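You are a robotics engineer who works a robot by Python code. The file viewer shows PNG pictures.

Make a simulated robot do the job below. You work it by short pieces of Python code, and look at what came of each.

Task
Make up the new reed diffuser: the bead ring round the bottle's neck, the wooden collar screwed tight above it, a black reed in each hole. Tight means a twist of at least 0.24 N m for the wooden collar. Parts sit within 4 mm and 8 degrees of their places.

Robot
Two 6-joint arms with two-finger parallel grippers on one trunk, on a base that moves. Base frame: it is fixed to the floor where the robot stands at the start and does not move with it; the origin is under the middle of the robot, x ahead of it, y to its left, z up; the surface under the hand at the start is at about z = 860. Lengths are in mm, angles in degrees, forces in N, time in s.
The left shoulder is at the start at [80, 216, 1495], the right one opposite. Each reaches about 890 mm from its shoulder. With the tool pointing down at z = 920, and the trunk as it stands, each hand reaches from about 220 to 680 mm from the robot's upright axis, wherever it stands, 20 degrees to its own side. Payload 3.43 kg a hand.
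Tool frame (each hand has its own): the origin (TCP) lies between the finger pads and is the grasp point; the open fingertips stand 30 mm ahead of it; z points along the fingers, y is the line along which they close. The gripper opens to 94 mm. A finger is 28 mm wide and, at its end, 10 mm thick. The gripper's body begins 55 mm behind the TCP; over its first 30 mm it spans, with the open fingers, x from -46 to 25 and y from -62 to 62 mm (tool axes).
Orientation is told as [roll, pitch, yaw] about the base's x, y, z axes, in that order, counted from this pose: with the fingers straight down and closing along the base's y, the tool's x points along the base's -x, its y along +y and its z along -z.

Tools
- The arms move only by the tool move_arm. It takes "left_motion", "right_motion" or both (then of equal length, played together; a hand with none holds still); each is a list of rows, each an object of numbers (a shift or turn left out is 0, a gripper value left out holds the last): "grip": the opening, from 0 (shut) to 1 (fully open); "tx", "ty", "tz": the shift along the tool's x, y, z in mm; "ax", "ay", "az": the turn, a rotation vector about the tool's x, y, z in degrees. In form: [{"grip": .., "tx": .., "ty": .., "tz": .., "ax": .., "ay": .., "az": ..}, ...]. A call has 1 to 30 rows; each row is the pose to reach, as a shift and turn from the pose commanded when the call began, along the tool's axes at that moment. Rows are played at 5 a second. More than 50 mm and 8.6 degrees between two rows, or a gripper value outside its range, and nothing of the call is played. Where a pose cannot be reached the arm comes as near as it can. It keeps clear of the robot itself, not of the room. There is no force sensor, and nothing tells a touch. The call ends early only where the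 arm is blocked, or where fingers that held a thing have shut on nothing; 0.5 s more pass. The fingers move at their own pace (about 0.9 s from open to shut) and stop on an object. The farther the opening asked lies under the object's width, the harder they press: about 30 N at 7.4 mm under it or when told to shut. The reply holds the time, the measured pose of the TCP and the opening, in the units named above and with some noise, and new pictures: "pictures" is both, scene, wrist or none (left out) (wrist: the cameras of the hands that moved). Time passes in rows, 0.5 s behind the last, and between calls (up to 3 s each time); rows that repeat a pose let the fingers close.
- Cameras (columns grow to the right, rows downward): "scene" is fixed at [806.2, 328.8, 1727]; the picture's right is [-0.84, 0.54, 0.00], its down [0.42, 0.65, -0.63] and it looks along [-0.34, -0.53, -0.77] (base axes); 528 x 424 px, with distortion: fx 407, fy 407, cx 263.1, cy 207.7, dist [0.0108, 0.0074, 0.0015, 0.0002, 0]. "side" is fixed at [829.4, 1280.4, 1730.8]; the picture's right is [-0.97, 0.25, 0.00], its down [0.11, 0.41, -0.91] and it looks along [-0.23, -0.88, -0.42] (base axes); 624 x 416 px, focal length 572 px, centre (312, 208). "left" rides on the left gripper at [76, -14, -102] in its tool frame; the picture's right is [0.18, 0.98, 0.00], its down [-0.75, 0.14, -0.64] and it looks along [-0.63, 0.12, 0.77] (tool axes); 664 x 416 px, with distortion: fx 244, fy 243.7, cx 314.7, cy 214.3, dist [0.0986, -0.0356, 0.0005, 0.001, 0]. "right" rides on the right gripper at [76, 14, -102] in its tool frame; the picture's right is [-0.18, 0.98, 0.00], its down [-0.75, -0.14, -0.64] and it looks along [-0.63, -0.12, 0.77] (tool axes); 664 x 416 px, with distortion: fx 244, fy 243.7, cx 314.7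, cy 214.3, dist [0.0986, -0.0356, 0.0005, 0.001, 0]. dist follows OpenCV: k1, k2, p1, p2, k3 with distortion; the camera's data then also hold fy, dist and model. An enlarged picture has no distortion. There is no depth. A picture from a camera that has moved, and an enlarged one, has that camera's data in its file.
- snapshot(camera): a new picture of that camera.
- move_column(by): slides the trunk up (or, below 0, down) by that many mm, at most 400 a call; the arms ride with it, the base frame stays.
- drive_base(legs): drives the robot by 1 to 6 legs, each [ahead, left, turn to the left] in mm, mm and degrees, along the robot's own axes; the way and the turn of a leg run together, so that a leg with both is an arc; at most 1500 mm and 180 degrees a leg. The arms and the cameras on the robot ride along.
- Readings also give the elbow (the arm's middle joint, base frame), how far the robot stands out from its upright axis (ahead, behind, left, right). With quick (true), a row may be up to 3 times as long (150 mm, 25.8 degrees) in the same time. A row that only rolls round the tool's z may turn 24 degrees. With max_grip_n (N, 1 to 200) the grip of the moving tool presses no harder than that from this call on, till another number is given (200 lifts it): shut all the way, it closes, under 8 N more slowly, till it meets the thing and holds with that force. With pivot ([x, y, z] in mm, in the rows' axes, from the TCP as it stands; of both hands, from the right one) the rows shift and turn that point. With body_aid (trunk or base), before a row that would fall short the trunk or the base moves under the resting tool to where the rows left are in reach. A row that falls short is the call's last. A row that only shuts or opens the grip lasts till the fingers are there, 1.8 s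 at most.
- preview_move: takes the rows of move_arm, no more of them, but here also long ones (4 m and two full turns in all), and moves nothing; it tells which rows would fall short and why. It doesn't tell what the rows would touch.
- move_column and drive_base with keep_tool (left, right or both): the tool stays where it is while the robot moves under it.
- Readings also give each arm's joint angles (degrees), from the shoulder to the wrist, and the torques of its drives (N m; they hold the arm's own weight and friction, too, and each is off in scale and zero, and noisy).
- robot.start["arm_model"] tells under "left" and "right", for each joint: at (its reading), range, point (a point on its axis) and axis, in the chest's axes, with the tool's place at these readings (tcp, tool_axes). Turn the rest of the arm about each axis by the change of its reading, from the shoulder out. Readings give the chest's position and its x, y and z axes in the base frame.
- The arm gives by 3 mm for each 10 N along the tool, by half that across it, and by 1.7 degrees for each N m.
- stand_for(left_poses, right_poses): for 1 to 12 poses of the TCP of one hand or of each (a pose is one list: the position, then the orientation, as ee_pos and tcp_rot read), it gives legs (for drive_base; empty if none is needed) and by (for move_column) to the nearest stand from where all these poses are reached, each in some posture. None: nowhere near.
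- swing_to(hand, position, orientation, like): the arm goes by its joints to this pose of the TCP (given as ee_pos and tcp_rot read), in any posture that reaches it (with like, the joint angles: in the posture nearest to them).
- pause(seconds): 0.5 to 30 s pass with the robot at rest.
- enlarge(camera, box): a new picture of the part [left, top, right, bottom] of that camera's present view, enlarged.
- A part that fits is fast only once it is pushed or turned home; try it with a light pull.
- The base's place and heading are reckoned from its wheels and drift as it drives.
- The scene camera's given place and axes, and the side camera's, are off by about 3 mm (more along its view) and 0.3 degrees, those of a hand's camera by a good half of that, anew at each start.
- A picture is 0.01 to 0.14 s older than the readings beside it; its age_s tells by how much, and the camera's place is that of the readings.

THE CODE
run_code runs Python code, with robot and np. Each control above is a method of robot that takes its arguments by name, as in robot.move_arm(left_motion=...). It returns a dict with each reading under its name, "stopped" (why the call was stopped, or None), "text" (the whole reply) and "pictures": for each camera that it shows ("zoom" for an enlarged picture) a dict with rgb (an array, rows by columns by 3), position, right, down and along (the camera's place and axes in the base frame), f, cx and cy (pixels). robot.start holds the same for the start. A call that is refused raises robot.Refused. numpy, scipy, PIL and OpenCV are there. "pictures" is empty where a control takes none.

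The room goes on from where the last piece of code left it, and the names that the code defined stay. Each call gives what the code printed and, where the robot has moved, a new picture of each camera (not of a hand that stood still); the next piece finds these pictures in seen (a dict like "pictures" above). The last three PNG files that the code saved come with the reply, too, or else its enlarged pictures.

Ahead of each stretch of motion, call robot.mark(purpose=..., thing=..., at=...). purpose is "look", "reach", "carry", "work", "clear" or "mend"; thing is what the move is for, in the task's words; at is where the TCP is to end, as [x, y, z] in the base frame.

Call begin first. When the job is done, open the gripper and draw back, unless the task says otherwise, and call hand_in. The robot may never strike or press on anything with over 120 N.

Request:
begin()

```text
The code runs in /workdir/runs/start0.
clock: 0.0
left_ee_pos: [648.8, -11.5, 1188.4]
left_tcp_rot: [0.0, -0.1, 0.1]
left_grip_width: 94.1
left_joint angles: [-21.7, 51.7, 0.0, 62.3, 0.0, -114.0, 21.8]
left_joint torques: [-0.35, 21.51, 0.11, 5.79, -0.11, -0.02, 0.17]
left_elbow: [367.7, 101.5, 1301.9]
right_ee_pos: [352.2, -297.2, 998.4]
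right_tcp_rot: [-0.1, 0.0, 0.0]
right_grip_width: 94.0
right_joint angles: [16.4, -10.1, 0.0, 120.0, 0.0, -109.9, -16.4]
right_joint torques: [-0.16, 4.95, -0.14, 9.23, 0.0, -0.01, -0.05]
right_elbow: [53.1, -206.1, 1130.7]
trunk travel left (down, up): [-826.0, 14.0]
robot x, y, heading: [0.5, -0.1, -0.2]
stands out: [700.0, 332.0, 306.0, 358.0]
chest position: [0.5, -1.1, 1494.3]
chest axes: [[1.0, 0.0, -0.0002], [0.0, 1.0, 0.0001], [0.0002, -0.0001, 1.0]]
at 0 s; pictures: scene, right, left, side
```

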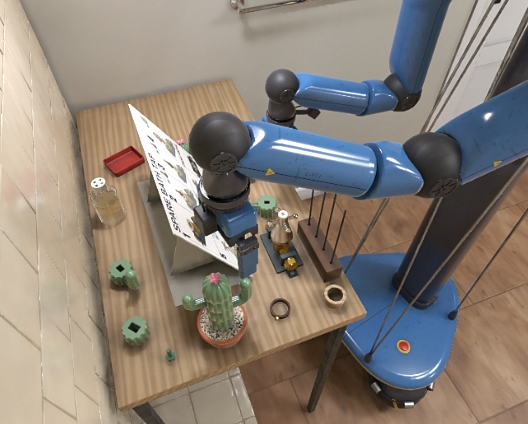

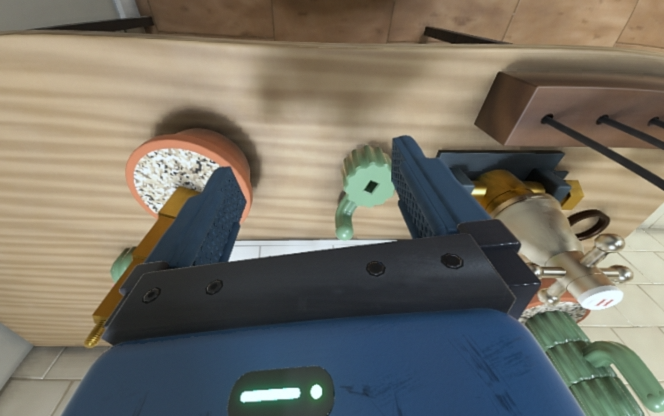

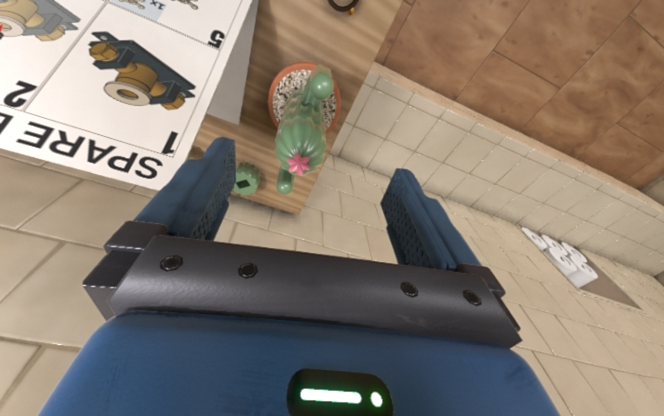

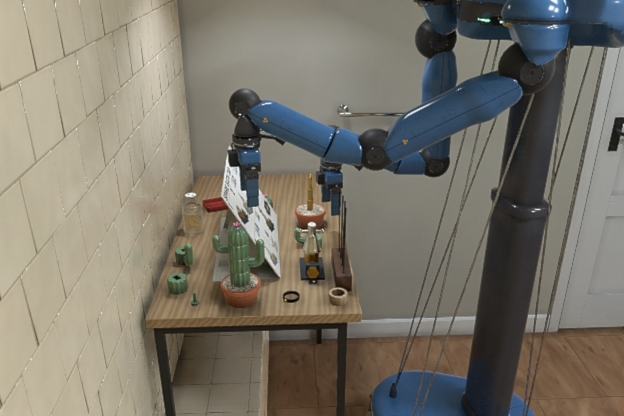

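```python
from PIL import Image
import cv2
def save(p,name):
    Image.fromarray(p['rgb'] if isinstance(p,dict) else p).save(name)
z1=robot.enlarge(camera='scene',box=[230,170,370,330])['pictures']['zoom']
z2=robot.enlarge(camera='scene',box=[70,135,170,235])['pictures']['zoom']
z3=robot.enlarge(camera='side',box=[150,160,380,330])['pictures']['zoom']
print({k:v for k,v in z1.items() if k!='rgb'}, z1['rgb'].shape)
print(robot.start.keys())
print(robot.start['arm_model'])
```

```text
{'position': array([ 806.2,  328.8, 1727. ]), 'right': array([-0.842 ,  0.5395,  0.    ]), 'down': array([ 0.4172,  0.651 , -0.6342]), 'along': array([-0.3422, -0.534 , -0.7732]), 'f': 1082.6, 'cx': 165.9, 'cy': 100.3, 'age_s': 0.101} (425, 528, 3)
dict_keys(['stopped', 'text', 'clock', 'left_ee_pos', 'left_tcp_rot', 'left_grip_width', 'left_joint angles', 'left_joint torques', 'left_elbow', 'right_ee_pos', 'right_tcp_rot', 'right_grip_width', 'right_joint angles', 'right_joint torques', 'right_elbow', 'trunk travel left (down, up)', 'robot x, y, heading', 'stands out', 'chest position', 'chest axes', 'pictures', 'arm_model'])
{'left': {'at': [-21.75, 51.73, 0.0, 62.32, 0.03, -114.02, 21.85], 'range': [[-107.0, 107.0], [-66.0, 124.0], [0.0, 0.0], [2.0, 147.0], [-164.0, 164.0], [-115.0, 115.0], [-172.0, 172.0]], 'point': [[79.6, 215.7, 102.1], [79.7, 215.7, 0.2], [159.0, 184.1, -67.1], [365.3, 101.8, -195.1], [465.5, 61.8, -187.5], [648.6, -11.3, -99.4], [648.7, -11.3, -169.4]], 'axis': [[-0.0002, 0.0001, 1.0], [-0.3705, -0.9288, 0.0], [0.0, 0.0, 0.0], [-0.3705, -0.9288, 0.0], [-0.8481, 0.3384, -0.4078], [-0.3707, -0.9287, 0.0004], [-0.0005, 0.0006, 1.0]], 'slides': [False, False, False, False, False, False, False], 'tcp': [648.7, -11.4, -304.4], 'tool_axes': [[-1.0, -0.0016, -0.0005], [-0.0016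, 1.0, -0.0006], [0.0005, -0.0006, -1.0]]}, 'right': {'at': [16.4, -10.06, 0.0, 120.0, -0.05, -109.9, -16.43], 'range': [[-107.0, 107.0], [-66.0, 124.0], [0.0, 0.0], [2.0, 147.0], [-164.0, 164.0], [-115.0, 115.0], [-172.0, 172.0]], 'point': [[79.6, -215.5, 102.1], [79.7, -215.5, 0.2], [61.5, -210.2, -106.8], [54.0, -208.0, -363.1], [157.7, -238.5, -363.2], [352.4, -295.8, -289.5], [352.5, -295.9, -359.5]], 'axis': [[0.0002, -0.0001, -1.0], [-0.2823, -0.9593, 0.0], [0.0, 0.0, 0.0], [-0.2823, -0.9593, 0.0], [0.9017, -0.2654, 0.3413], [-0.2826, -0.9592, 0.0008], [0.0007, -0.001, -1.0]], 'slides': [False, False, False, False, False, False, False], 'tcp': [352.6, -296.0, -494.5], 'tool_axes': [[-1.0, -0.0003, -0.0007], [-0.0003, 1.0, -0.001], [0.0007, -0.001, -1.0]]}}
at 0 s; pictures: 002_zoom.png, 003_zoom.png, 004_zoom.png
```

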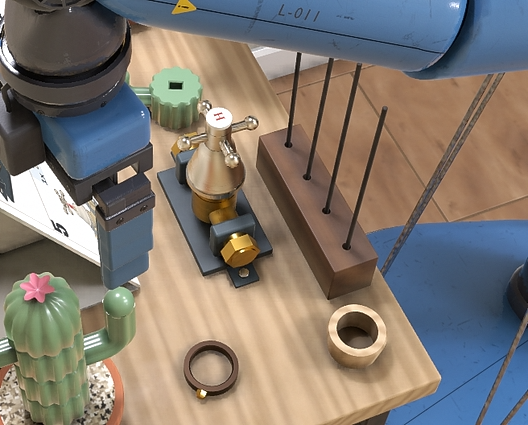

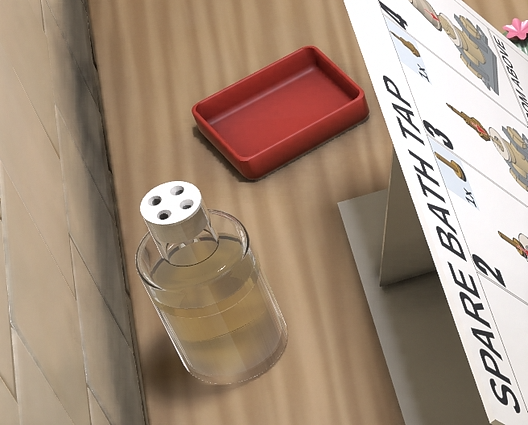

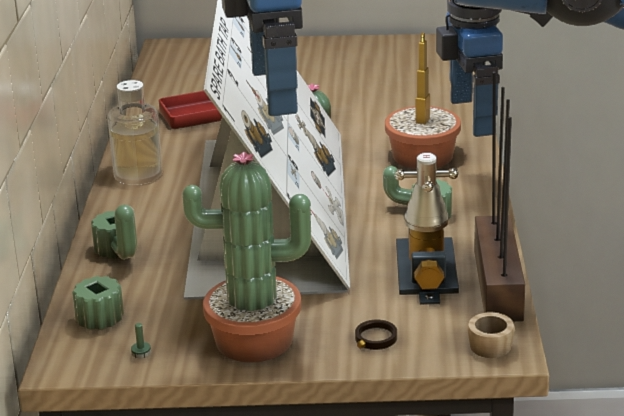

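```python
Z={}
def zoom(cam,box,name=None):
    z=robot.enlarge(camera=cam,box=box)['pictures']['zoom']
    if name: Z[name]=z
    return z
zoom('scene',[80,168,140,228],'b_sc')
zoom('side',[160,186,226,240],'b_si')
zoom('scene',[262,272,354,330],'rc_sc')
for k in Z: print(k,{a:v for a,v in Z[k].items() if a!='rgb'},Z[k]['rgb'].shape)
```

```text
b_sc {'position': array([ 806.2,  328.8, 1727. ]), 'right': array([-0.842 ,  0.5395,  0.    ]), 'down': array([ 0.4172,  0.651 , -0.6342]), 'along': array([-0.3422, -0.534 , -0.7732]), 'f': 2885.6, 'cx': 1347.6, 'cy': 281.4, 'age_s': 0.101} (425, 528, 3)
b_si {'position': array([ 829.4, 1280.4, 1730.8]), 'right': array([-0.9675,  0.2528,  0.    ]), 'down': array([ 0.1062,  0.4064, -0.9075]), 'along': array([-0.2294, -0.878 , -0.4201]), 'f': 4402.5, 'cx': 1228.7, 'cy': 169.5, 'age_s': 0.078} (416, 624, 3)
rc_sc {'position': array([ 806.2,  328.8, 1727. ]), 'right': array([-0.842 ,  0.5395,  0.    ]), 'down': array([ 0.4172,  0.651 , -0.6342]), 'along': array([-0.3422, -0.534 , -0.7732]), 'f': 2339.9, 'cx': 6.0, 'cy': -322.7, 'age_s': 0.101} (425, 528, 3)
at 0 s; pictures: 005_zoom.png, 006_zoom.png, 007_zoom.png
```

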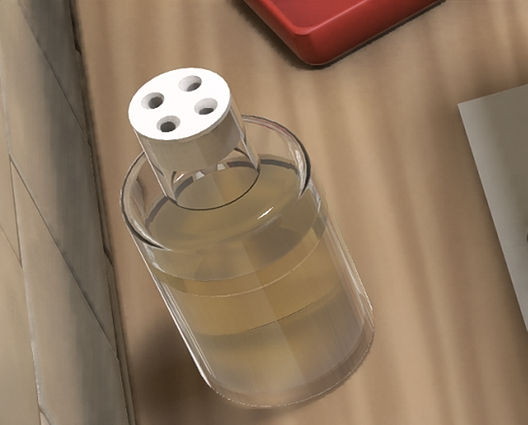

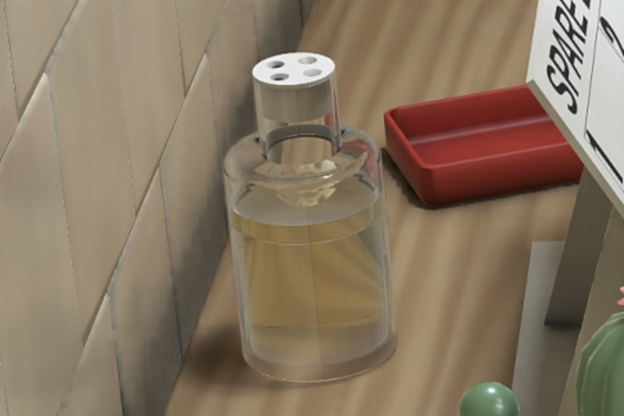

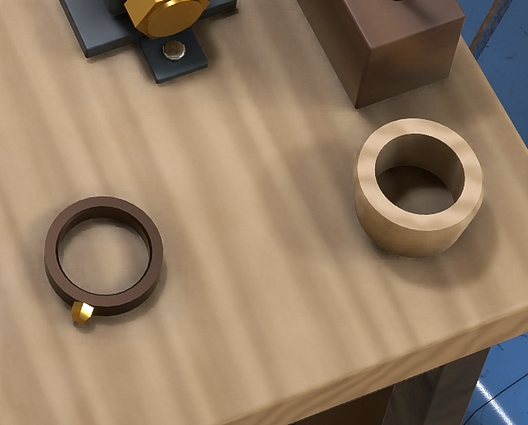

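```python
zoom('side',[276,272,356,322],'rc_si')
zoom('side',[300,188,380,298],'r_si')
zoom('scene',[290,180,360,290],'r_sc')
def ray(p,u,v):
    if 'dist' in p and p['dist'] is not None:
        K=np.array([[p.get('fx',p['f']),0,p['cx']],[0,p.get('fy',p['f']),p['cy']],[0,0,1]])
        q=cv2.undistortPoints(np.array([[[u,v]]],float),K,np.array(p['dist'],float))[0,0]
        x,y=q
    else:
        x=(u-p['cx'])/p['f'];y=(v-p['cy'])/p['f']
    d=np.array(p['along'])+x*np.array(p['right'])+y*np.array(p['down'])
    return np.array(p['position'],float),d/np.linalg.norm(d)
def tri(*obs):
    A=np.zeros((3,3));b=np.zeros(3);rs=[]
    for p,u,v in obs:
        o,d=ray(p,u,v);M=np.eye(3)-np.outer(d,d);A+=M;b+=M@o;rs.append((o,M))
    X=np.linalg.solve(A,b)
    return X.round(1),[round(float(np.linalg.norm(M@(X-o))),1) for o,M in rs]
def onz(p,u,v,z):
    o,d=ray(p,u,v);return (o+d*(z-o[2])/d[2]).round(1)
def proj(p,X):
    X=np.atleast_2d(np.array(X,float))-np.array(p['position'])
    c=np.stack([X@np.array(p['right']),X@np.array(p['down']),X@np.array(p['along'])],1)
    if 'dist' in p and p['dist'] is not None:
        K=np.array([[p.get('fx',p['f']),0,p['cx']],[0,p.get('fy',p['f']),p['cy']],[0,0,1]])
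        return cv2.projectPoints(c,np.zeros(3),np.zeros(3),K,np.array(p['dist'],float))[0][:,0]
    return np.stack([p['cx']+p['f']*c[:,0]/c[:,2],p['cy']+p['f']*c[:,1]/c[:,2]],1)
print('bottle top',tri((Z['b_sc'],179.5,104),(Z['b_si'],293.5,70)))
print({k:v for k,v in robot.start['pictures']['left'].items() if k!='rgb'})
print({k:v for k,v in robot.start['pictures']['scene'].items() if k!='rgb'})
```

```text
bottle top (array([ 779.8, -468.9,  987.9]), [0.8, 0.8])
{'position': array([ 573.3,  -25.9, 1291.8]), 'right': array([-1.851e-01,  9.827e-01, -7.000e-04]), 'down': array([0.7533, 0.1423, 0.6421]), 'along': array([ 0.631 ,  0.1184, -0.7667]), 'f': 244.0, 'cx': 314.7, 'cy': 214.3, 'fy': 243.7, 'dist': array([ 0.0986, -0.0356,  0.0005,  0.001 ,  0.    ]), 'model': 'radial', 'age_s': 0.052}
{'position': array([ 806.2,  328.8, 1727. ]), 'right': array([-0.842 ,  0.5395,  0.    ]), 'down': array([ 0.4172,  0.651 , -0.6342]), 'along': array([-0.3422, -0.534 , -0.7732]), 'f': 407.0, 'cx': 263.1, 'cy': 207.7, 'fy': 407.0, 'dist': array([0.0108, 0.0074, 0.0015, 0.0002, 0.    ]), 'model': 'radial', 'age_s': 0.101}
at 0 s; pictures: 008_zoom.png, 009_zoom.png, 010_zoom.png
```

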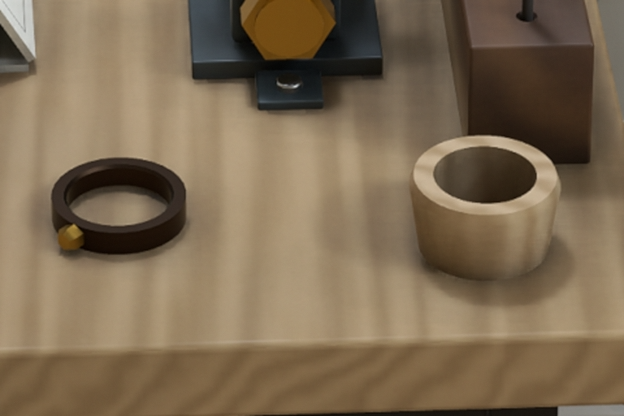

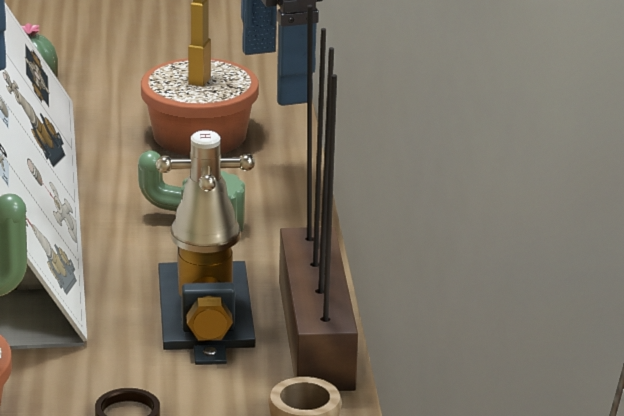

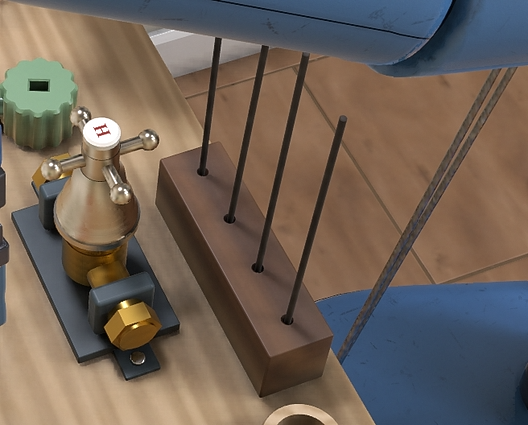

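```python
print('ring top',tri((Z['rc_sc'],104,251.5),(Z['rc_si'],119,194)))
print('collar top',tri((Z['rc_sc'],419.5,173.5),(Z['rc_si'],485.5,174)))
for a,b in [((202,172),(309,238)),((229,219),(315,265)),((257,268),(320,291)),((287,320),(326,320))]:
    print('hole',tri((Z['r_sc'],*a),(Z['r_si'],*b)))
print('reed top',tri((Z['r_sc'],343.5,117),(Z['r_si'],335,75)))
print('block corner bottom',tri((Z['rc_sc'],358,107),(Z['rc_si'],471,163)))
print('block corner bottom2',tri((Z['rc_sc'],449,77),(Z['rc_si'],589,162)))
print('block corner top',tri((Z['rc_sc'],371,48),(Z['rc_si'],471,45)))
S=robot.start['pictures']
print('table corner',tri((S['scene'],118,405),(S['side'],146,320)))
print('table corner',tri((S['scene'],366,311),(S['side'],361,313)))
print('cactus top',tri((S['scene'],216,279),(S['side'],237,225)))
print('tap top',tri((Z['r_sc'],102,131),(Z['r_si'],206,137)))
print('card corner top far',tri((S['scene'],129,104),(S['side'],229,150)))
print('card corner top near',tri((S['scene'],175,235),(S['side'],222,193),(S['left'],159,190)))
for k,(u,v) in {'ringL':(45,251),'ringR':(163,251)}.items(): print(k,onz(Z['rc_sc'],u,v,870))
zoom('scene',[80,85,280,315],'card_sc');zoom('side',[160,130,300,290],'card_si');
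```

```text
ring top (array([552.6,   3.1, 866.5]), [1.2, 1.2])
collar top (array([434.3,  50.1, 885.1]), [1.3, 1.3])
hole (array([ 377.3, -128.2,  908. ]), [1.2, 1.2])
hole (array([384.3, -90. , 906.1]), [1.2, 1.2])
hole (array([392.6, -50.5, 906.8]), [1.2, 1.2])
hole (array([400.2, -11.3, 905.9]), [1.3, 1.3])
reed top (array([ 399.7,   -7.4, 1105.1]), [1.5, 1.5])
block corner bottom (array([424.9,   3.7, 858.7]), [1.4, 1.4])
block corner bottom2 (array([383.9,  13.1, 858.4]), [1.5, 1.5])
block corner top (array([425.8,   4. , 907.9]), [1.5, 1.5])
table corner (array([935.3,  -7.2, 847.5]), [1.1, 1.1])
table corner (array([389. , 110.9, 853.8]), [2.5, 2.5])
cactus top (array([ 683.4,  -22.2, 1083.4]), [2.2, 2.2])
tap top (array([ 460.1, -129.2, 1005.9]), [1.2, 1.2])
card corner top far (array([ 632.3, -578.2, 1093.9]), [3.4, 3.4])
card corner top near (array([ 707.8, -122.8, 1128.4]), [4.9, 3.4, 3.0])
ringL [571.9  -8.4 870. ]
ringR [532.7  16.7 870. ]
at 0 s; pictures: 011_zoom.png, 012_zoom.png
```

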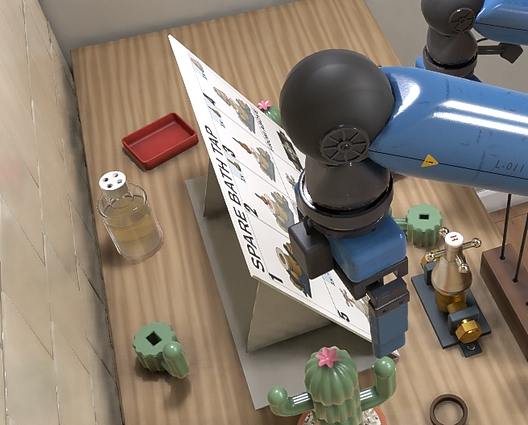

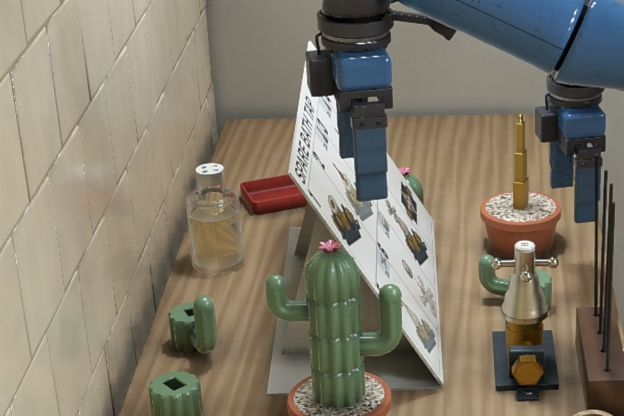

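```python
a,b=Z['card_sc'],Z['card_si']
print('card top near',tri((a,251,277),(b,290,175),(S['left'],159,190)))
print('card top near',tri((a,251,277),(b,290,175)))
print('card top far',tri((a,168,36),(b,309,42)))
print('card bottom near',tri((a,397,357),(b,442,383)))
print('base near',tri((a,254,412),(b,267,392)))
print('base far',tri((a,185,180),(b,291,227)))
print('table far corner',tri((a,72,50),(b,222,119)))
for u,v in [(72,50),(100,270),(122,420)]: print('table edge',onz(a,u,v,858))
for u,v in [(222,119),(170,280),(124,410)]: print('table edge si',onz(b,u,v,858))
print('tray',[onz(a,u,v,878) for u,v in [(122,139),(175,113),(198,135),(141,166)]])
print('table corners',[onz(S['scene'],u,v,858) for u,v in [(77,112),(231,78),(366,311),(117,405)]])
print('green1',tri((a,153,338),(b,186,309)))
zoom('scene',[40,60,300,250],'far_sc');zoom('side',[100,140,370,340],'far_si');
```

```text
card top near (array([ 710.9, -127.9, 1118.9]), [1.7, 1.4, 3.0])
card top near (array([ 710.4, -126.6, 1118.1]), [0.1, 0.1])
card top far (array([ 638.6, -543. , 1118.7]), [0.4, 0.4])
card bottom near (array([564.2, -97.3, 864.2]), [0.1, 0.1])
base near (array([ 752.7, -126.8,  864.5]), [0.6, 0.6])
base far (array([ 678.1, -549.2,  857.7]), [0.4, 0.4])
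table far corner (array([ 735.4, -969.5,  859.6]), [4.3, 4.3])
table edge [ 730.9 -972.3  858. ]
table edge [ 845.5 -448.5  858. ]
table edge [ 894.5 -208.4  858. ]
table edge si [ 739.6 -973.1  858. ]
table edge si [ 843.2 -433.1  858. ]
table edge si [ 903.9 -139.9  858. ]
tray [array([ 732.5, -669. ,  878. ]), array([ 637.7, -681.8,  878. ]), array([ 625.7, -611.6,  878. ]), array([ 727.5, -594. ,  878. ])]
table corners [array([ 728.1, -970.2,  858. ]), array([ 184.1, -864.4,  858. ]), array([388.3, 111.7, 858. ]), array([934.4,  -4.2, 858. ])]
green1 (array([ 824.1, -268.1,  902.4]), [3.7, 3.7])
at 0 s; pictures: 013_zoom.png, 014_zoom.png
```

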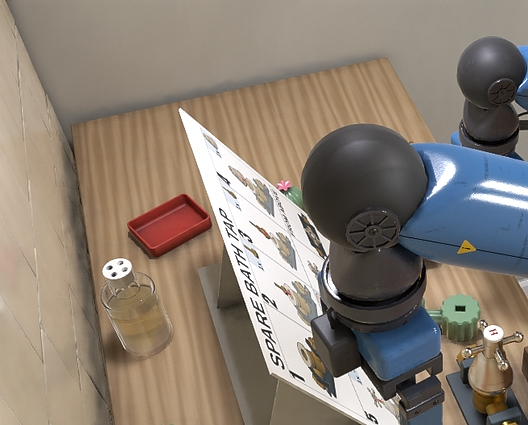

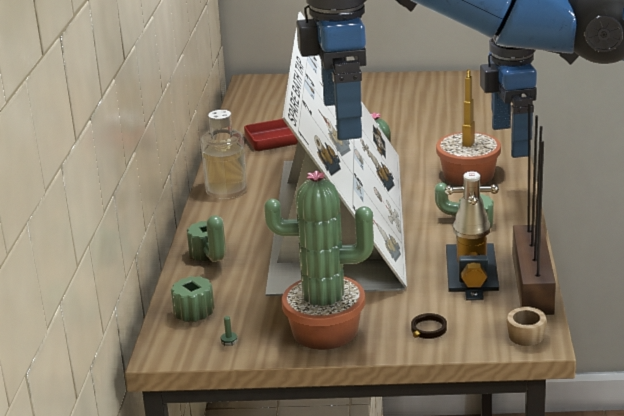

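```python
th=np.radians(-12.0)
EU=np.array([np.cos(th),np.sin(th),0]);EV=np.array([-np.sin(th),np.cos(th),0]);EZ=np.array([0,0,1.])
def uv(X): X=np.array(X,float); return np.array([X@EU,X@EV,X[2]]).round(1)
def xy(u,v,z): return u*EU+v*EV+z*EZ
zoom('scene',[0,0,160,200],'wall_sc');zoom('side',[60,0,260,200],'wall_si');zoom('side',[200,80,380,220],'hand_si');
```

```text
at 0 s; pictures: 015_zoom.png, 016_zoom.png, 017_zoom.png
```

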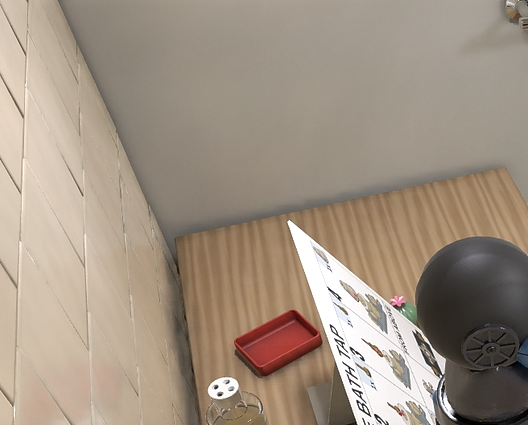

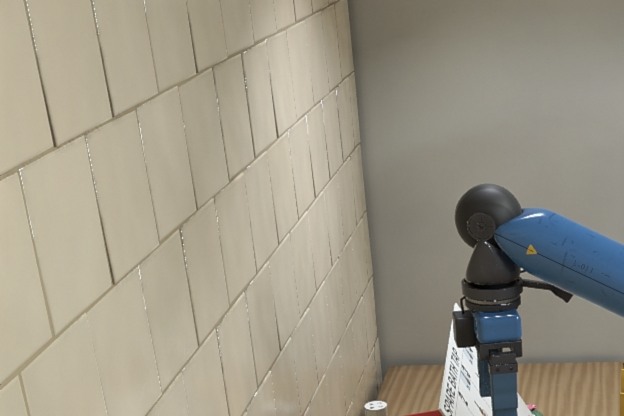

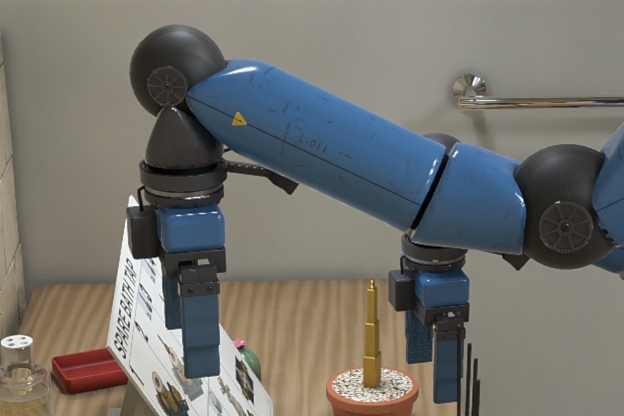

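```python
def vline(p,pts):
    out=[]
    for u,v in pts:
        o,d=ray(p,u,v); out.append((o[:2],d[:2]/np.linalg.norm(d[:2])))
    return out
for (o1,d1) in vline(Z['wall_sc'],[(57,0),(175,266)]):
  for (o2,d2) in vline(Z['wall_si'],[(348,0),(383,380)]):
    t=np.linalg.solve(np.stack([d1,-d2],1),o2-o1); print('corner',uv([*(o1+t[0]*d1),0]))
def circ(c,r,n=72):
    a=np.linspace(0,2*np.pi,n+1);return np.array(c)+np.stack([r*np.cos(a),r*np.sin(a),0*a],1)
def draw(p,curves,name,scale=2,pts=()):
    im=cv2.resize(p['rgb'].copy(),None,fx=scale,fy=scale,interpolation=cv2.INTER_CUBIC)
    for c in curves:
        q=(proj(p,c)+0.5)*scale-0.5
        cv2.polylines(im,[np.round(q*16).astype(np.int32)],False,(0,255,0),1,cv2.LINE_AA,4)
    for X in pts:
        q=(proj(p,X)[0]+0.5)*scale-0.5
        cv2.drawMarker(im,(int(round(q[0])),int(round(q[1]))),(255,0,0),cv2.MARKER_CROSS,9,1)
    if name: save(im,name)
    return im
B=np.array([779.8,-468.9,0])
cs=[circ(B+[0,0,988],17.5),circ(B+[0,0,950],17.5),circ(B+[0,0,945],35),circ(B+[0,0,858],35)]
draw(Z['b_sc'],cs,'o1.png');draw(Z['b_si'],cs,'o2.png')
T=np.array([648.8,-11.5,1188.4])
def tl(x,y,z): return T+np.array([-x,y,-z])
draw(Z['hand_si'],[np.array([tl(-46,62,-55),tl(25,62,-55),tl(25,62,-85),tl(-46,62,-85),tl(-46,62,-55)]),np.array([tl(-46,-62,-55),tl(25,-62,-55),tl(25,-62,-85),tl(-46,-62,-85),tl(-46,-62,-55)])],'o3.png',pts=[tl(0,0,0),tl(76,-14,-102),tl(0,0,-205),tl(0,57,30),robot.start['left_elbow']]);
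```

```text
corner [  993.  -1144.1     0. ]
corner [  969.  -1000.4     0. ]
corner [ 1068.9 -1579.9     0. ]
corner [ 1033.6 -1370.      0. ]
at 0 s; pictures: o1.png, o2.png, o3.png
```

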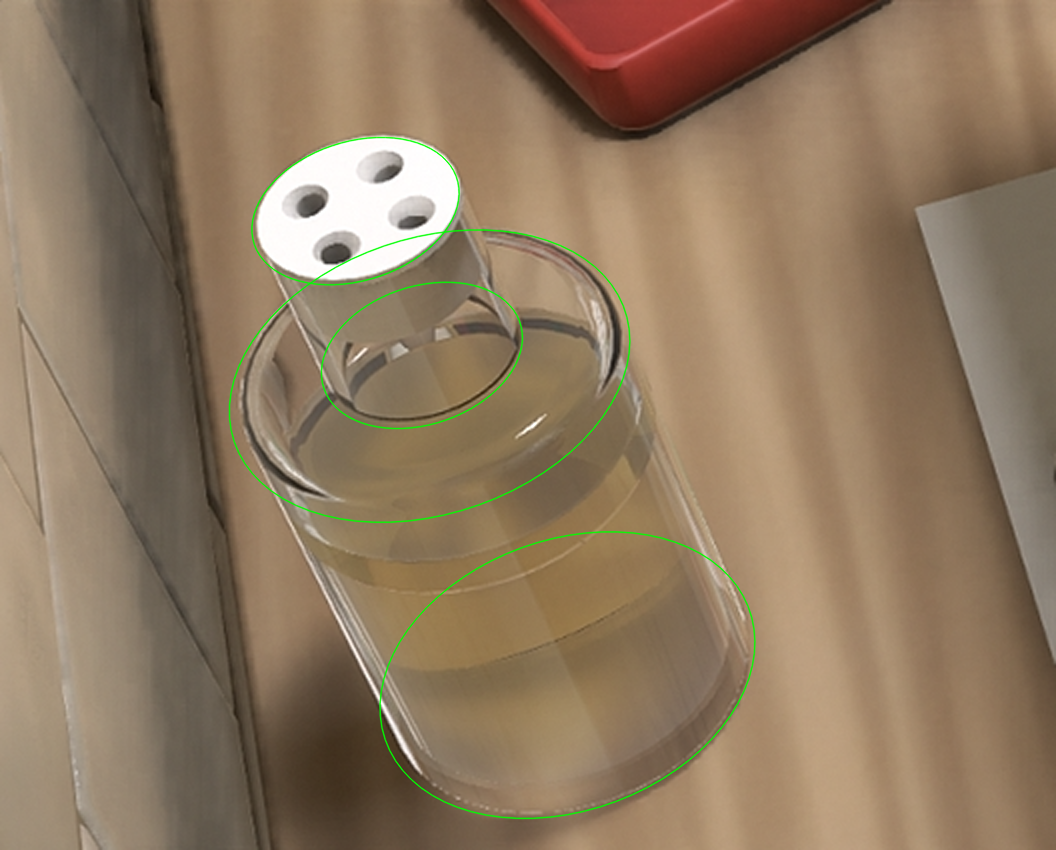

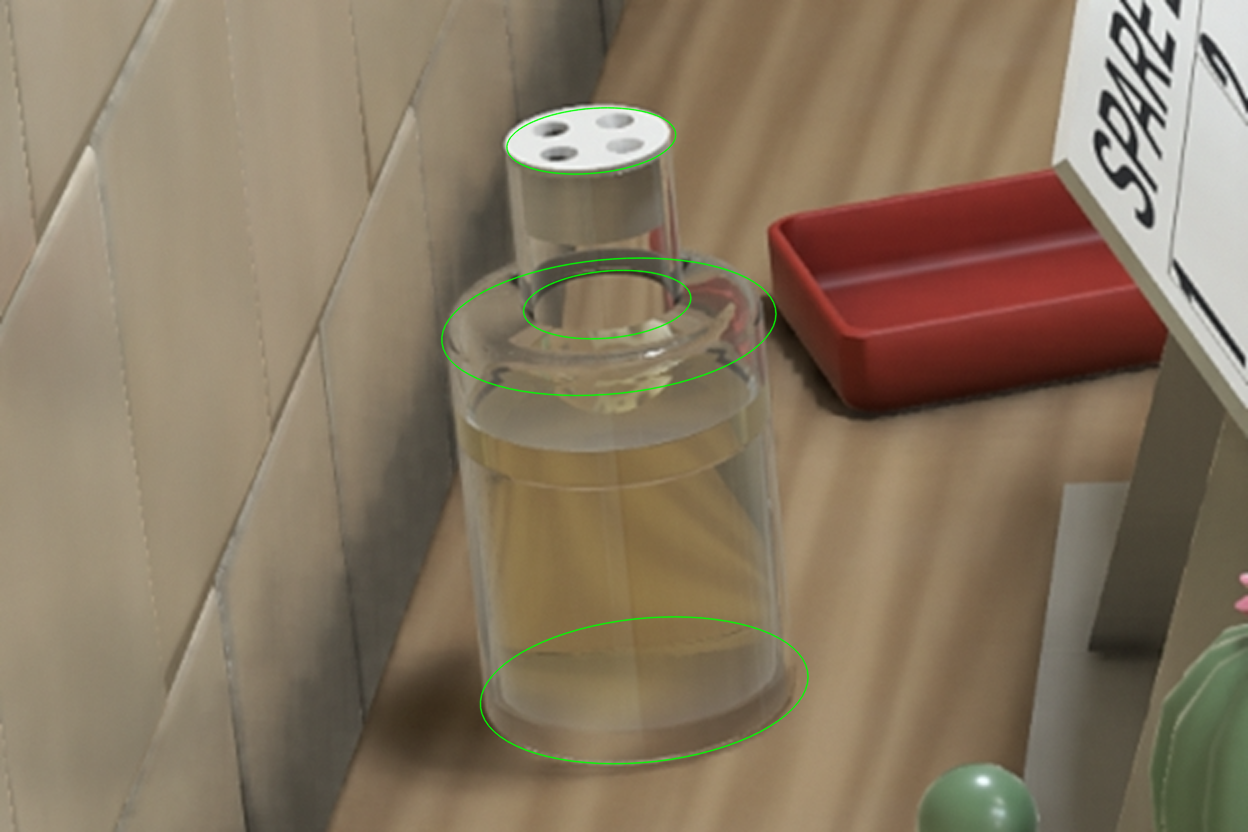

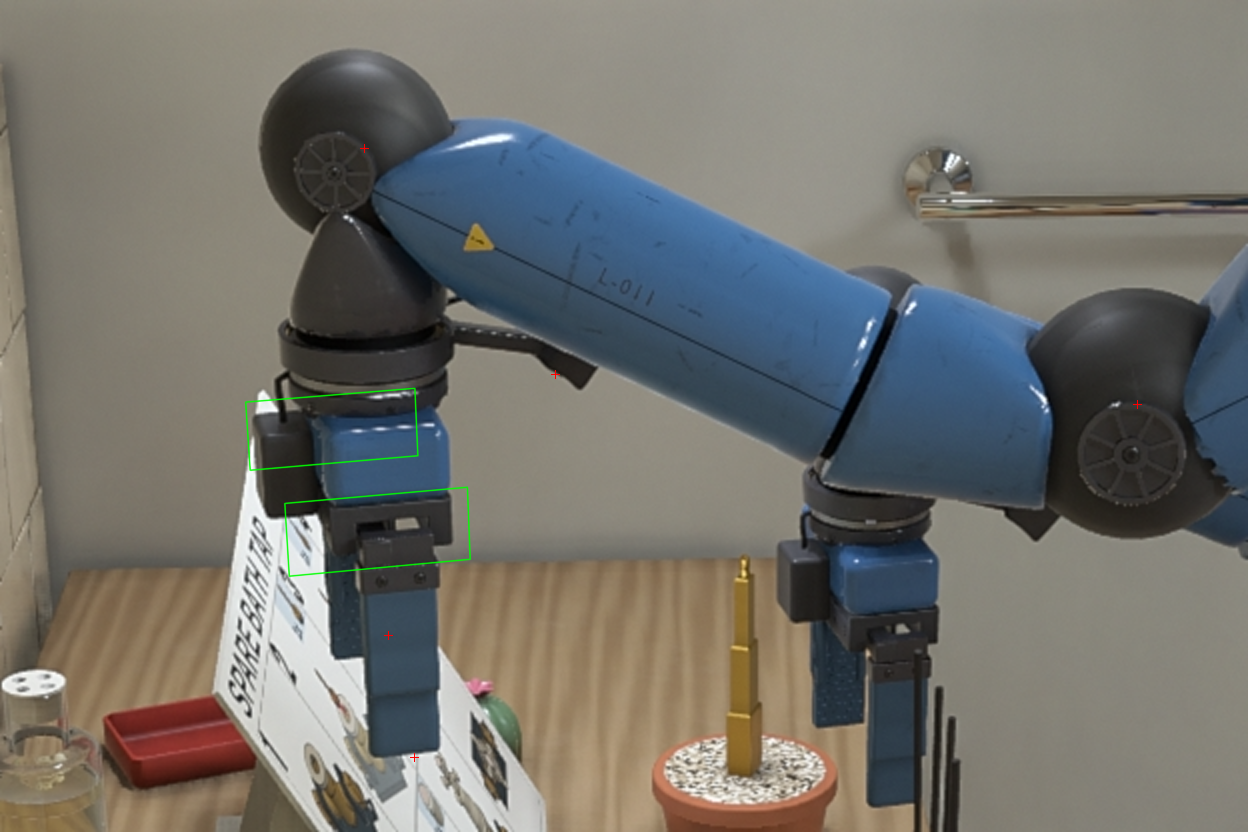

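```python
def rect(p,O,A,Bv,w,h):
    ii,jj=np.meshgrid(np.arange(w),np.arange(h))
    X=O+ii.reshape(-1,1)*A+jj.reshape(-1,1)*Bv
    Xc=X-np.array(p['position'])
    c=np.stack([Xc@p['right'],Xc@p['down'],Xc@p['along']],1)
    x=c[:,0]/c[:,2];y=c[:,1]/c[:,2];r2=x*x+y*y
    if 'dist' in p and p['dist'] is not None:
        k1,k2,p1,p2,k3=p['dist'];s=1+k1*r2+k2*r2*r2
        x,y=x*s+2*p1*x*y+p2*(r2+2*x*x),y*s+p1*(r2+2*y*y)+2*p2*x*y
    mx=p['cx']+p['f']*x;my=p['cy']+p.get('fy',p['f'])*y
    bad=(c[:,2]<=0)|(r2>2.9);mx[bad]=-10
    return cv2.remap(p['rgb'],mx.reshape(h,w).astype(np.float32),my.reshape(h,w).astype(np.float32),cv2.INTER_CUBIC)
w1=zoom('scene',[0,100,200,424],'w1');w2=zoom('side',[0,0,260,330],'w2')
uw=940
ims=[rect(p,xy(uw,400,1400),-EV*2,-EZ*2,500,450) for p in (w1,w2,S['left'],S['right'])]
save(np.vstack([np.hstack(ims[:2]),np.hstack(ims[2:])]),'o1.png')
```

```text
at 0 s; pictures: o1.png
```

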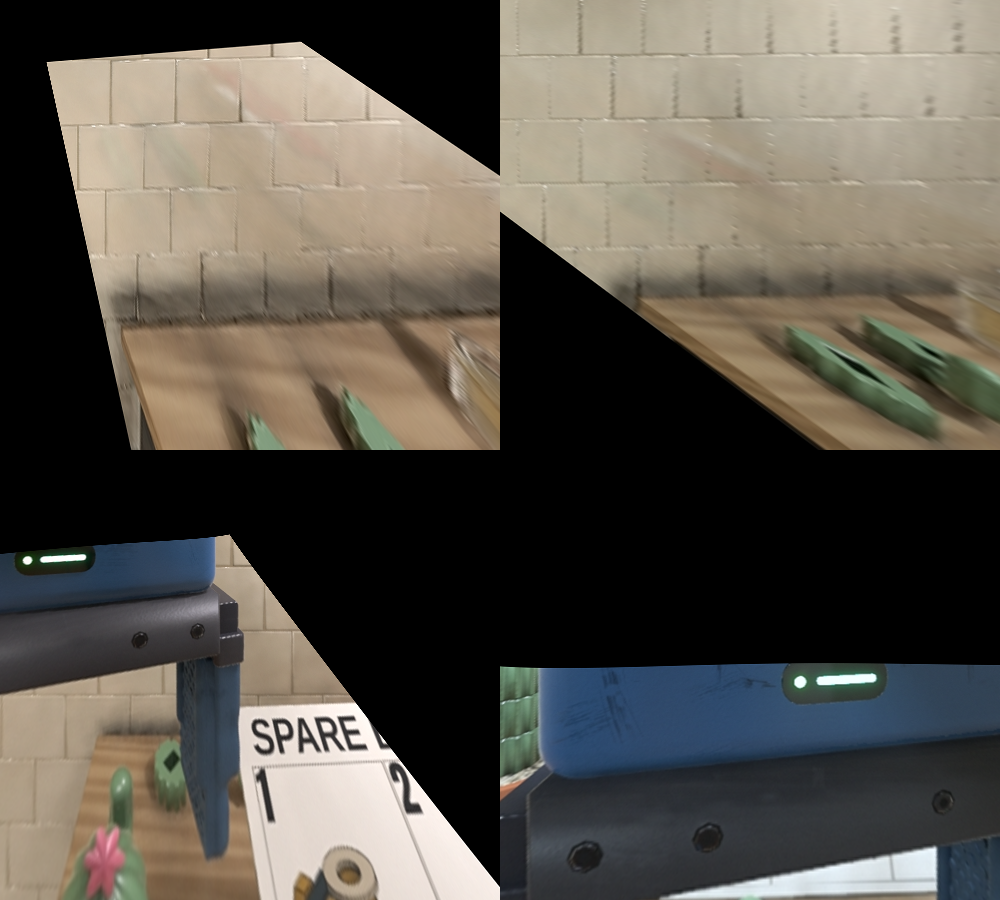

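```python
zoom('scene',[300,150,528,424],'base_sc');zoom('side',[330,180,624,416],'base_si');zoom('side',[330,0,624,220],'top_si');
print('strut',uv(onz(Z['card_sc'],205,218,863)),uv(onz(Z['card_sc'],246,352,863)))
print('cactus2',tri((Z['card_sc'],265,105),(Z['card_si'],404,171)))
```

```text
strut [ 761.9 -302.3  863. ] [754.1 -55.  863. ]
cactus2 (array([ 514.1, -587. ,  906.4]), [1.0, 1.0])
at 0 s; pictures: 020_zoom.png, 021_zoom.png, 022_zoom.png
```

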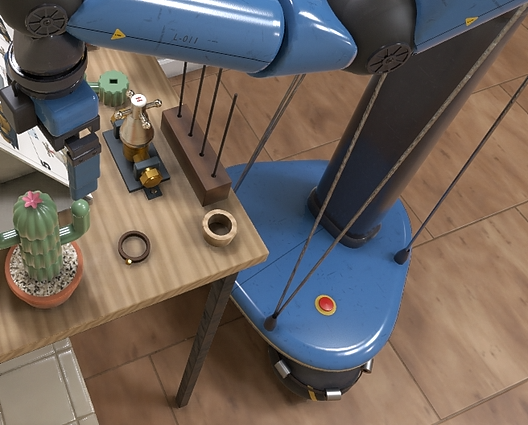

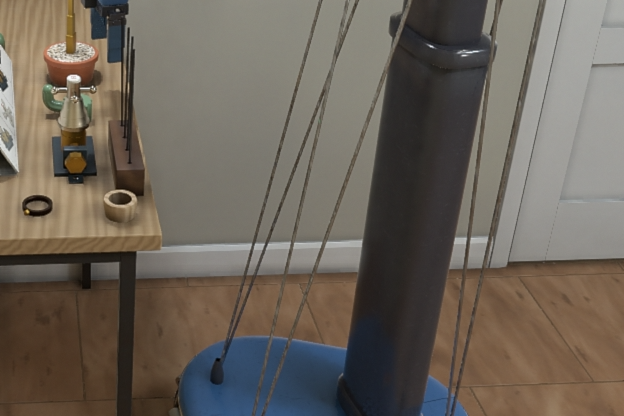

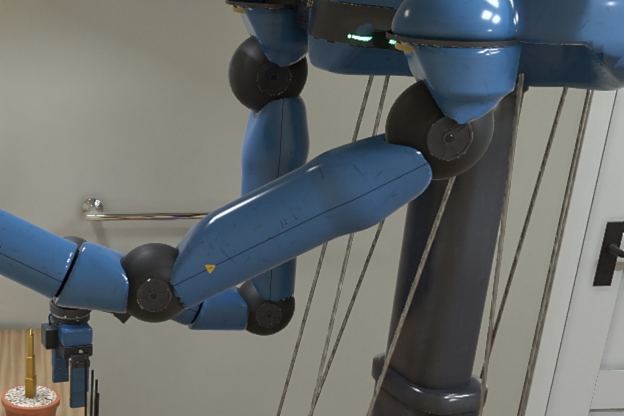

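```python
for z in (200,250,300):
    print(z,'anchor L',onz(Z['base_sc'],270,326,z),'anchor R',onz(Z['base_si'],216,381,z),'rear',onz(Z['base_sc'],400,260,z),'front edge',onz(Z['base_sc'],245,316,z),onz(Z['base_si'],180,385,z),'col',onz(Z['base_sc'],308,205,z))
print('leg',uv(onz(Z['base_sc'],182,403,0)),'far leg',uv(onz(Z['base_si'],86,288,0)))
print('end wall foot',[uv(onz(Z['base_si'],u,v,0)) for u,v in [(160,279),(340,271),(450,266)]])
print('towel bar',tri((S['scene'],236,3),(S['side'],344,109)))
print('spike top',tri((Z['hand_si'],372,279),(S['right'],90,345)))
print('pot',uv(onz(Z['far_si'],468,145,910)))
from scipy.spatial.transform import Rotation as Rot
AM=robot.start['arm_model']
R0=np.diag([-1.,1,-1])
def rpy2R(r): return Rot.from_euler('xyz',r,degrees=True).as_matrix()@R0
def R2rpy(R): return Rot.from_matrix(R@R0).as_euler('xyz',degrees=True)
def Rz(a): return Rot.from_euler('z',a,degrees=True).as_matrix()
def fk(h,q):
    m=AM[h];R=np.eye(3);t=np.zeros(3);pts=[]
    for i in range(7):
        p=np.array(m['point'][i]);ax=np.array(m['axis'][i])
        pts.append(R@p+t)
        if np.linalg.norm(ax)<0.5: continue
        Ri=Rot.from_rotvec(ax/np.linalg.norm(ax)*np.radians(q[i]-m['at'][i])).as_matrix()
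        t=t+R@(p-Ri@p);R=R@Ri
    return R@np.array(m['tcp'])+t,R@np.array(m['tool_axes']).T,np.array(pts)
from scipy.optimize import least_squares
IDX=[0,1,3,4,5,6]
def ik(h,P,R,base,zs,q0=None):
    Rb=Rz(base[2]);c=np.array([base[0],base[1],zs])
    Pc=Rb.T@(P-c);Rc=Rb.T@R;m=AM[h]
    lo=np.array([m['range'][i][0] for i in IDX]);hi=np.array([m['range'][i][1] for i in IDX])
    def full(x): q=np.zeros(7);q[IDX]=x;return q
    def f(x):
        p,r,_=fk(h,full(x));return np.r_[p-Pc,Rot.from_matrix(r@Rc.T).as_rotvec()*300]
    x0=np.clip(np.array(m['at'] if q0 is None else q0,float)[IDX],lo+.1,hi-.1)
    s=least_squares(f,x0,bounds=(lo,hi))
    q=full(s.x);pts=fk(h,q)[2]@Rb.T+c
    return q.round(1),round(float(np.linalg.norm(s.fun)),1),pts
print(ik('left',np.array([552.6,3.1,890]),rpy2R([0,0,0]),(0,0,0),1494))
```

```text
200 anchor L [197.6  96.6 200. ] anchor R [ 124.9 -228.5  200. ] rear [-194.6  149.7  200. ] front edge [232.2  46.1 200. ] [ 202.6 -236.7  200. ] col [-108.8  -92.9  200. ]
250 anchor L [217.5 104.2 250. ] anchor R [ 147.9 -179.2  250. ] rear [-161.8  155.6  250. ] front edge [251.   55.4 250. ] [ 223.  -187.2  250. ] col [-78.8 -79.1 250. ]
300 anchor L [237.5 111.8 300. ] anchor R [ 170.9 -130.   300. ] rear [-129.1  161.4  300. ] front edge [269.8  64.6 300. ] [ 243.5 -137.6  300. ] col [-48.9 -65.3 300. ]
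leg [404.4 179.5  -0. ] far leg [ 411.1 -773.3    0. ]
end wall foot [array([ 206.3, -802.7,    0. ]), array([-296.5, -815. ,    0. ]), array([-609.9, -823.1,    0. ])]
towel bar (array([ 136.1, -876.5, 1120. ]), [5.4, 5.4])
spike top (array([ 391.1, -421.1, 1041.8]), [0.5, 0.5])
pot [ 470.8 -332.6  910. ]
(array([-24.2,  30.7,   0. ,  46.4,   0. , -77.1,  24.2]), 0.0, array([[  79.6       ,  215.7       , 1596.1       ],
       [  79.70036345,  215.69657961, 1494.20000041],
       [ 130.42782147,  192.93056168, 1400.79350476],
       [ 277.76833123,  126.7007057 , 1201.74235465],
       [ 360.59169882,   89.44404154, 1143.0053922 ],
       [ 552.60089649,    3.07978455, 1095.00004748],
       [ 552.66759511,    3.11894598, 1025.00001879]]))
at 0 s; pictures: none, as the robot has not moved
```

```python
for i in range(4):
    r=robot.snapshot(camera='left'); print({k:v for k,v in r.items() if k in('left_ee_pos','left_tcp_rot','left_joint torques','robot x, y, heading','clock')}, r['pictures']['left']['position'])
print(r['text'])
a=zoom('scene',[170,255,300,360],'cac_sc');b=zoom('side',[200,210,320,320],'cac_si');c=zoom('left',[250,0,400,130],'cac_l')
print('bead',tri((Z['rc_sc'],82,314),(Z['rc_si'],70,237)))
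```

```text
{} [ 573.3  -25.9 1291.8]
{} [ 573.3  -25.9 1291.8]
{} [ 573.3  -25.9 1291.8]
{} [ 573.3  -25.9 1291.8]
taken
bead (array([573.4,  18.7, 862.4]), [1.2, 1.2])
at 0 s; pictures: 027_zoom.png, 028_zoom.png, 029_zoom.png
```

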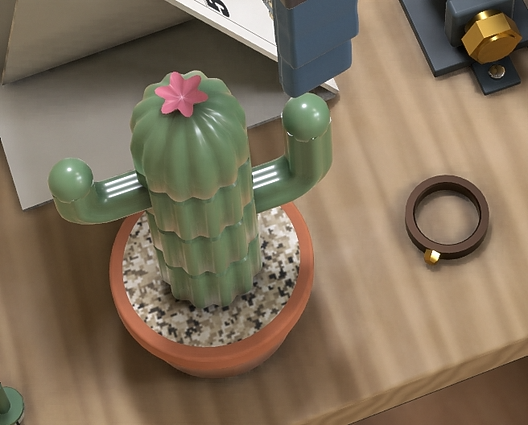

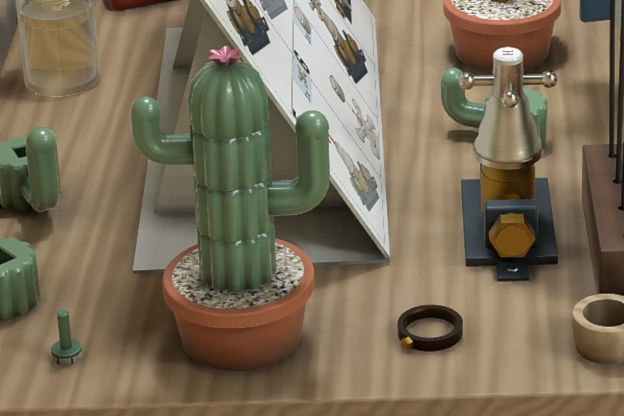

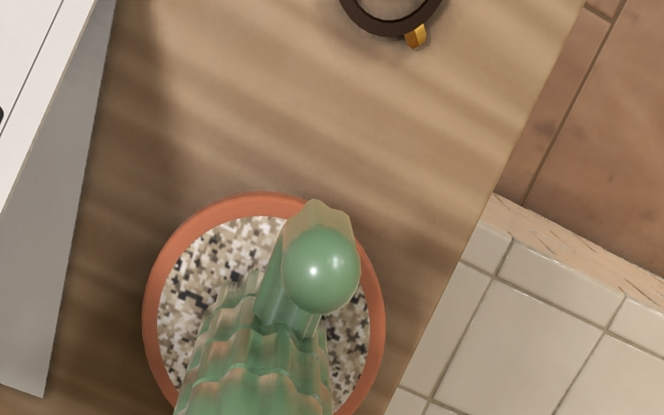

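```python
X=tri((a,307,116),(b,312,127),(c,321,270));print('cactus arm ball',X,uv(X[0]))
print('bead 3 views',tri((Z['rc_sc'],82,314),(Z['rc_si'],70,237),(c,415,35)), onz(c,415,35,863))
print('base corner 3 views',tri((a,22,208),(b,134,268),(c,42,397)), onz(c,42,397,863),tri((a,22,208),(b,134,268)))
from scipy.ndimage import map_coordinates,gaussian_filter
def edgepts(p,c,r,span=2.0,n=120,sign=0,arc=(0,360),Rm=np.eye(3),minstr=4):
    g=gaussian_filter(p['rgb'].astype(float).mean(2),0.8);out=[]
    s=np.linspace(-span,span,81)
    for an in np.radians(np.linspace(arc[0],arc[1],n,endpoint=False)):
        d=Rm@np.array([np.cos(an),np.sin(an),0])
        q=proj(p,np.array(c)+np.outer(r+s,d))
        if q.min()<2 or q[:,0].max()>g.shape[1]-3 or q[:,1].max()>g.shape[0]-3: continue
        val=map_coordinates(g,[q[:,1],q[:,0]],order=3)
        gr=np.gradient(val)/np.linalg.norm(q[1]-q[0])
        sc=np.abs(gr) if sign==0 else gr*sign
        k=np.argmax(sc)
        if 2<k<78 and sc[k]>minstr: out.append(q[k])
    return np.array(out)
def fitc(p,pts,z):
    P=[]
    for u,v in pts:
        o,d=ray(p,u,v);P.append((o+d*(z-o[2])/d[2])[:2])
    P=np.array(P);m=P.mean(0)
    A=np.c_[2*(P-m),np.ones(len(P))];w=np.linalg.lstsq(A,((P-m)**2).sum(1),rcond=None)[0]
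    s=least_squares(lambda x:np.linalg.norm(P-x[:2],axis=1)-x[2],[*(m+w[:2]),np.sqrt(w[2]+w[:2]@w[:2])],loss='cauchy',f_scale=0.2)
    return s.x.round(2),round(float(np.median(np.abs(s.fun))),2),len(P)
p=Z['rc_sc']
cc=onz(p,104,251.5,866.5)
print('ring outer',fitc(p,edgepts(p,cc,23.2),866.5),'inner',fitc(p,edgepts(p,cc,18.5),866.5))
cc=onz(p,419.5,173.5,885)
print('collar inner',fitc(p,edgepts(p,cc,17.7),885),'outer',fitc(p,edgepts(p,cc,24),885))
cs=[circ([434.3,50.1,885],17.7),circ([434.3,50.1,885],24),circ([434.3,50.1,858],23),circ([552.6,3.1,866.5],23.2),circ([552.6,3.1,858],23.2)]
draw(Z['rc_sc'],cs,'o1.png');draw(Z['rc_si'],cs,'o2.png');
save(zoom('side',[322,282,354,310]),'o3.png')
```

```text
cactus arm ball (array([ 629.8,   -9.7, 1030.4]), [2.7, 2.0, 1.2]) [ 618.1  121.5 1030.4]
bead 3 views (array([574.6,  21.2, 865.1]), [2.1, 1.2, 1.1]) [575.4  22.2 863. ]
base corner 3 views (array([ 751.2, -127.6,  864.7]), [2.0, 1.0, 1.2]) [ 752.2 -126.9  863. ] (array([ 750.7, -131.6,  861.2]), [0.6, 0.6])
ring outer (array([551.21,   2.37,  23.51]), 0.04, 117) inner (array([551.  ,   2.01,  18.85]), 0.1, 120)
collar inner (array([432.78,  49.81,  17.73]), 0.02, 120) outer (array([432.77,  49.79,  24.55]), 0.03, 117)
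at 0 s; pictures: o1.png, o2.png, o3.png
```

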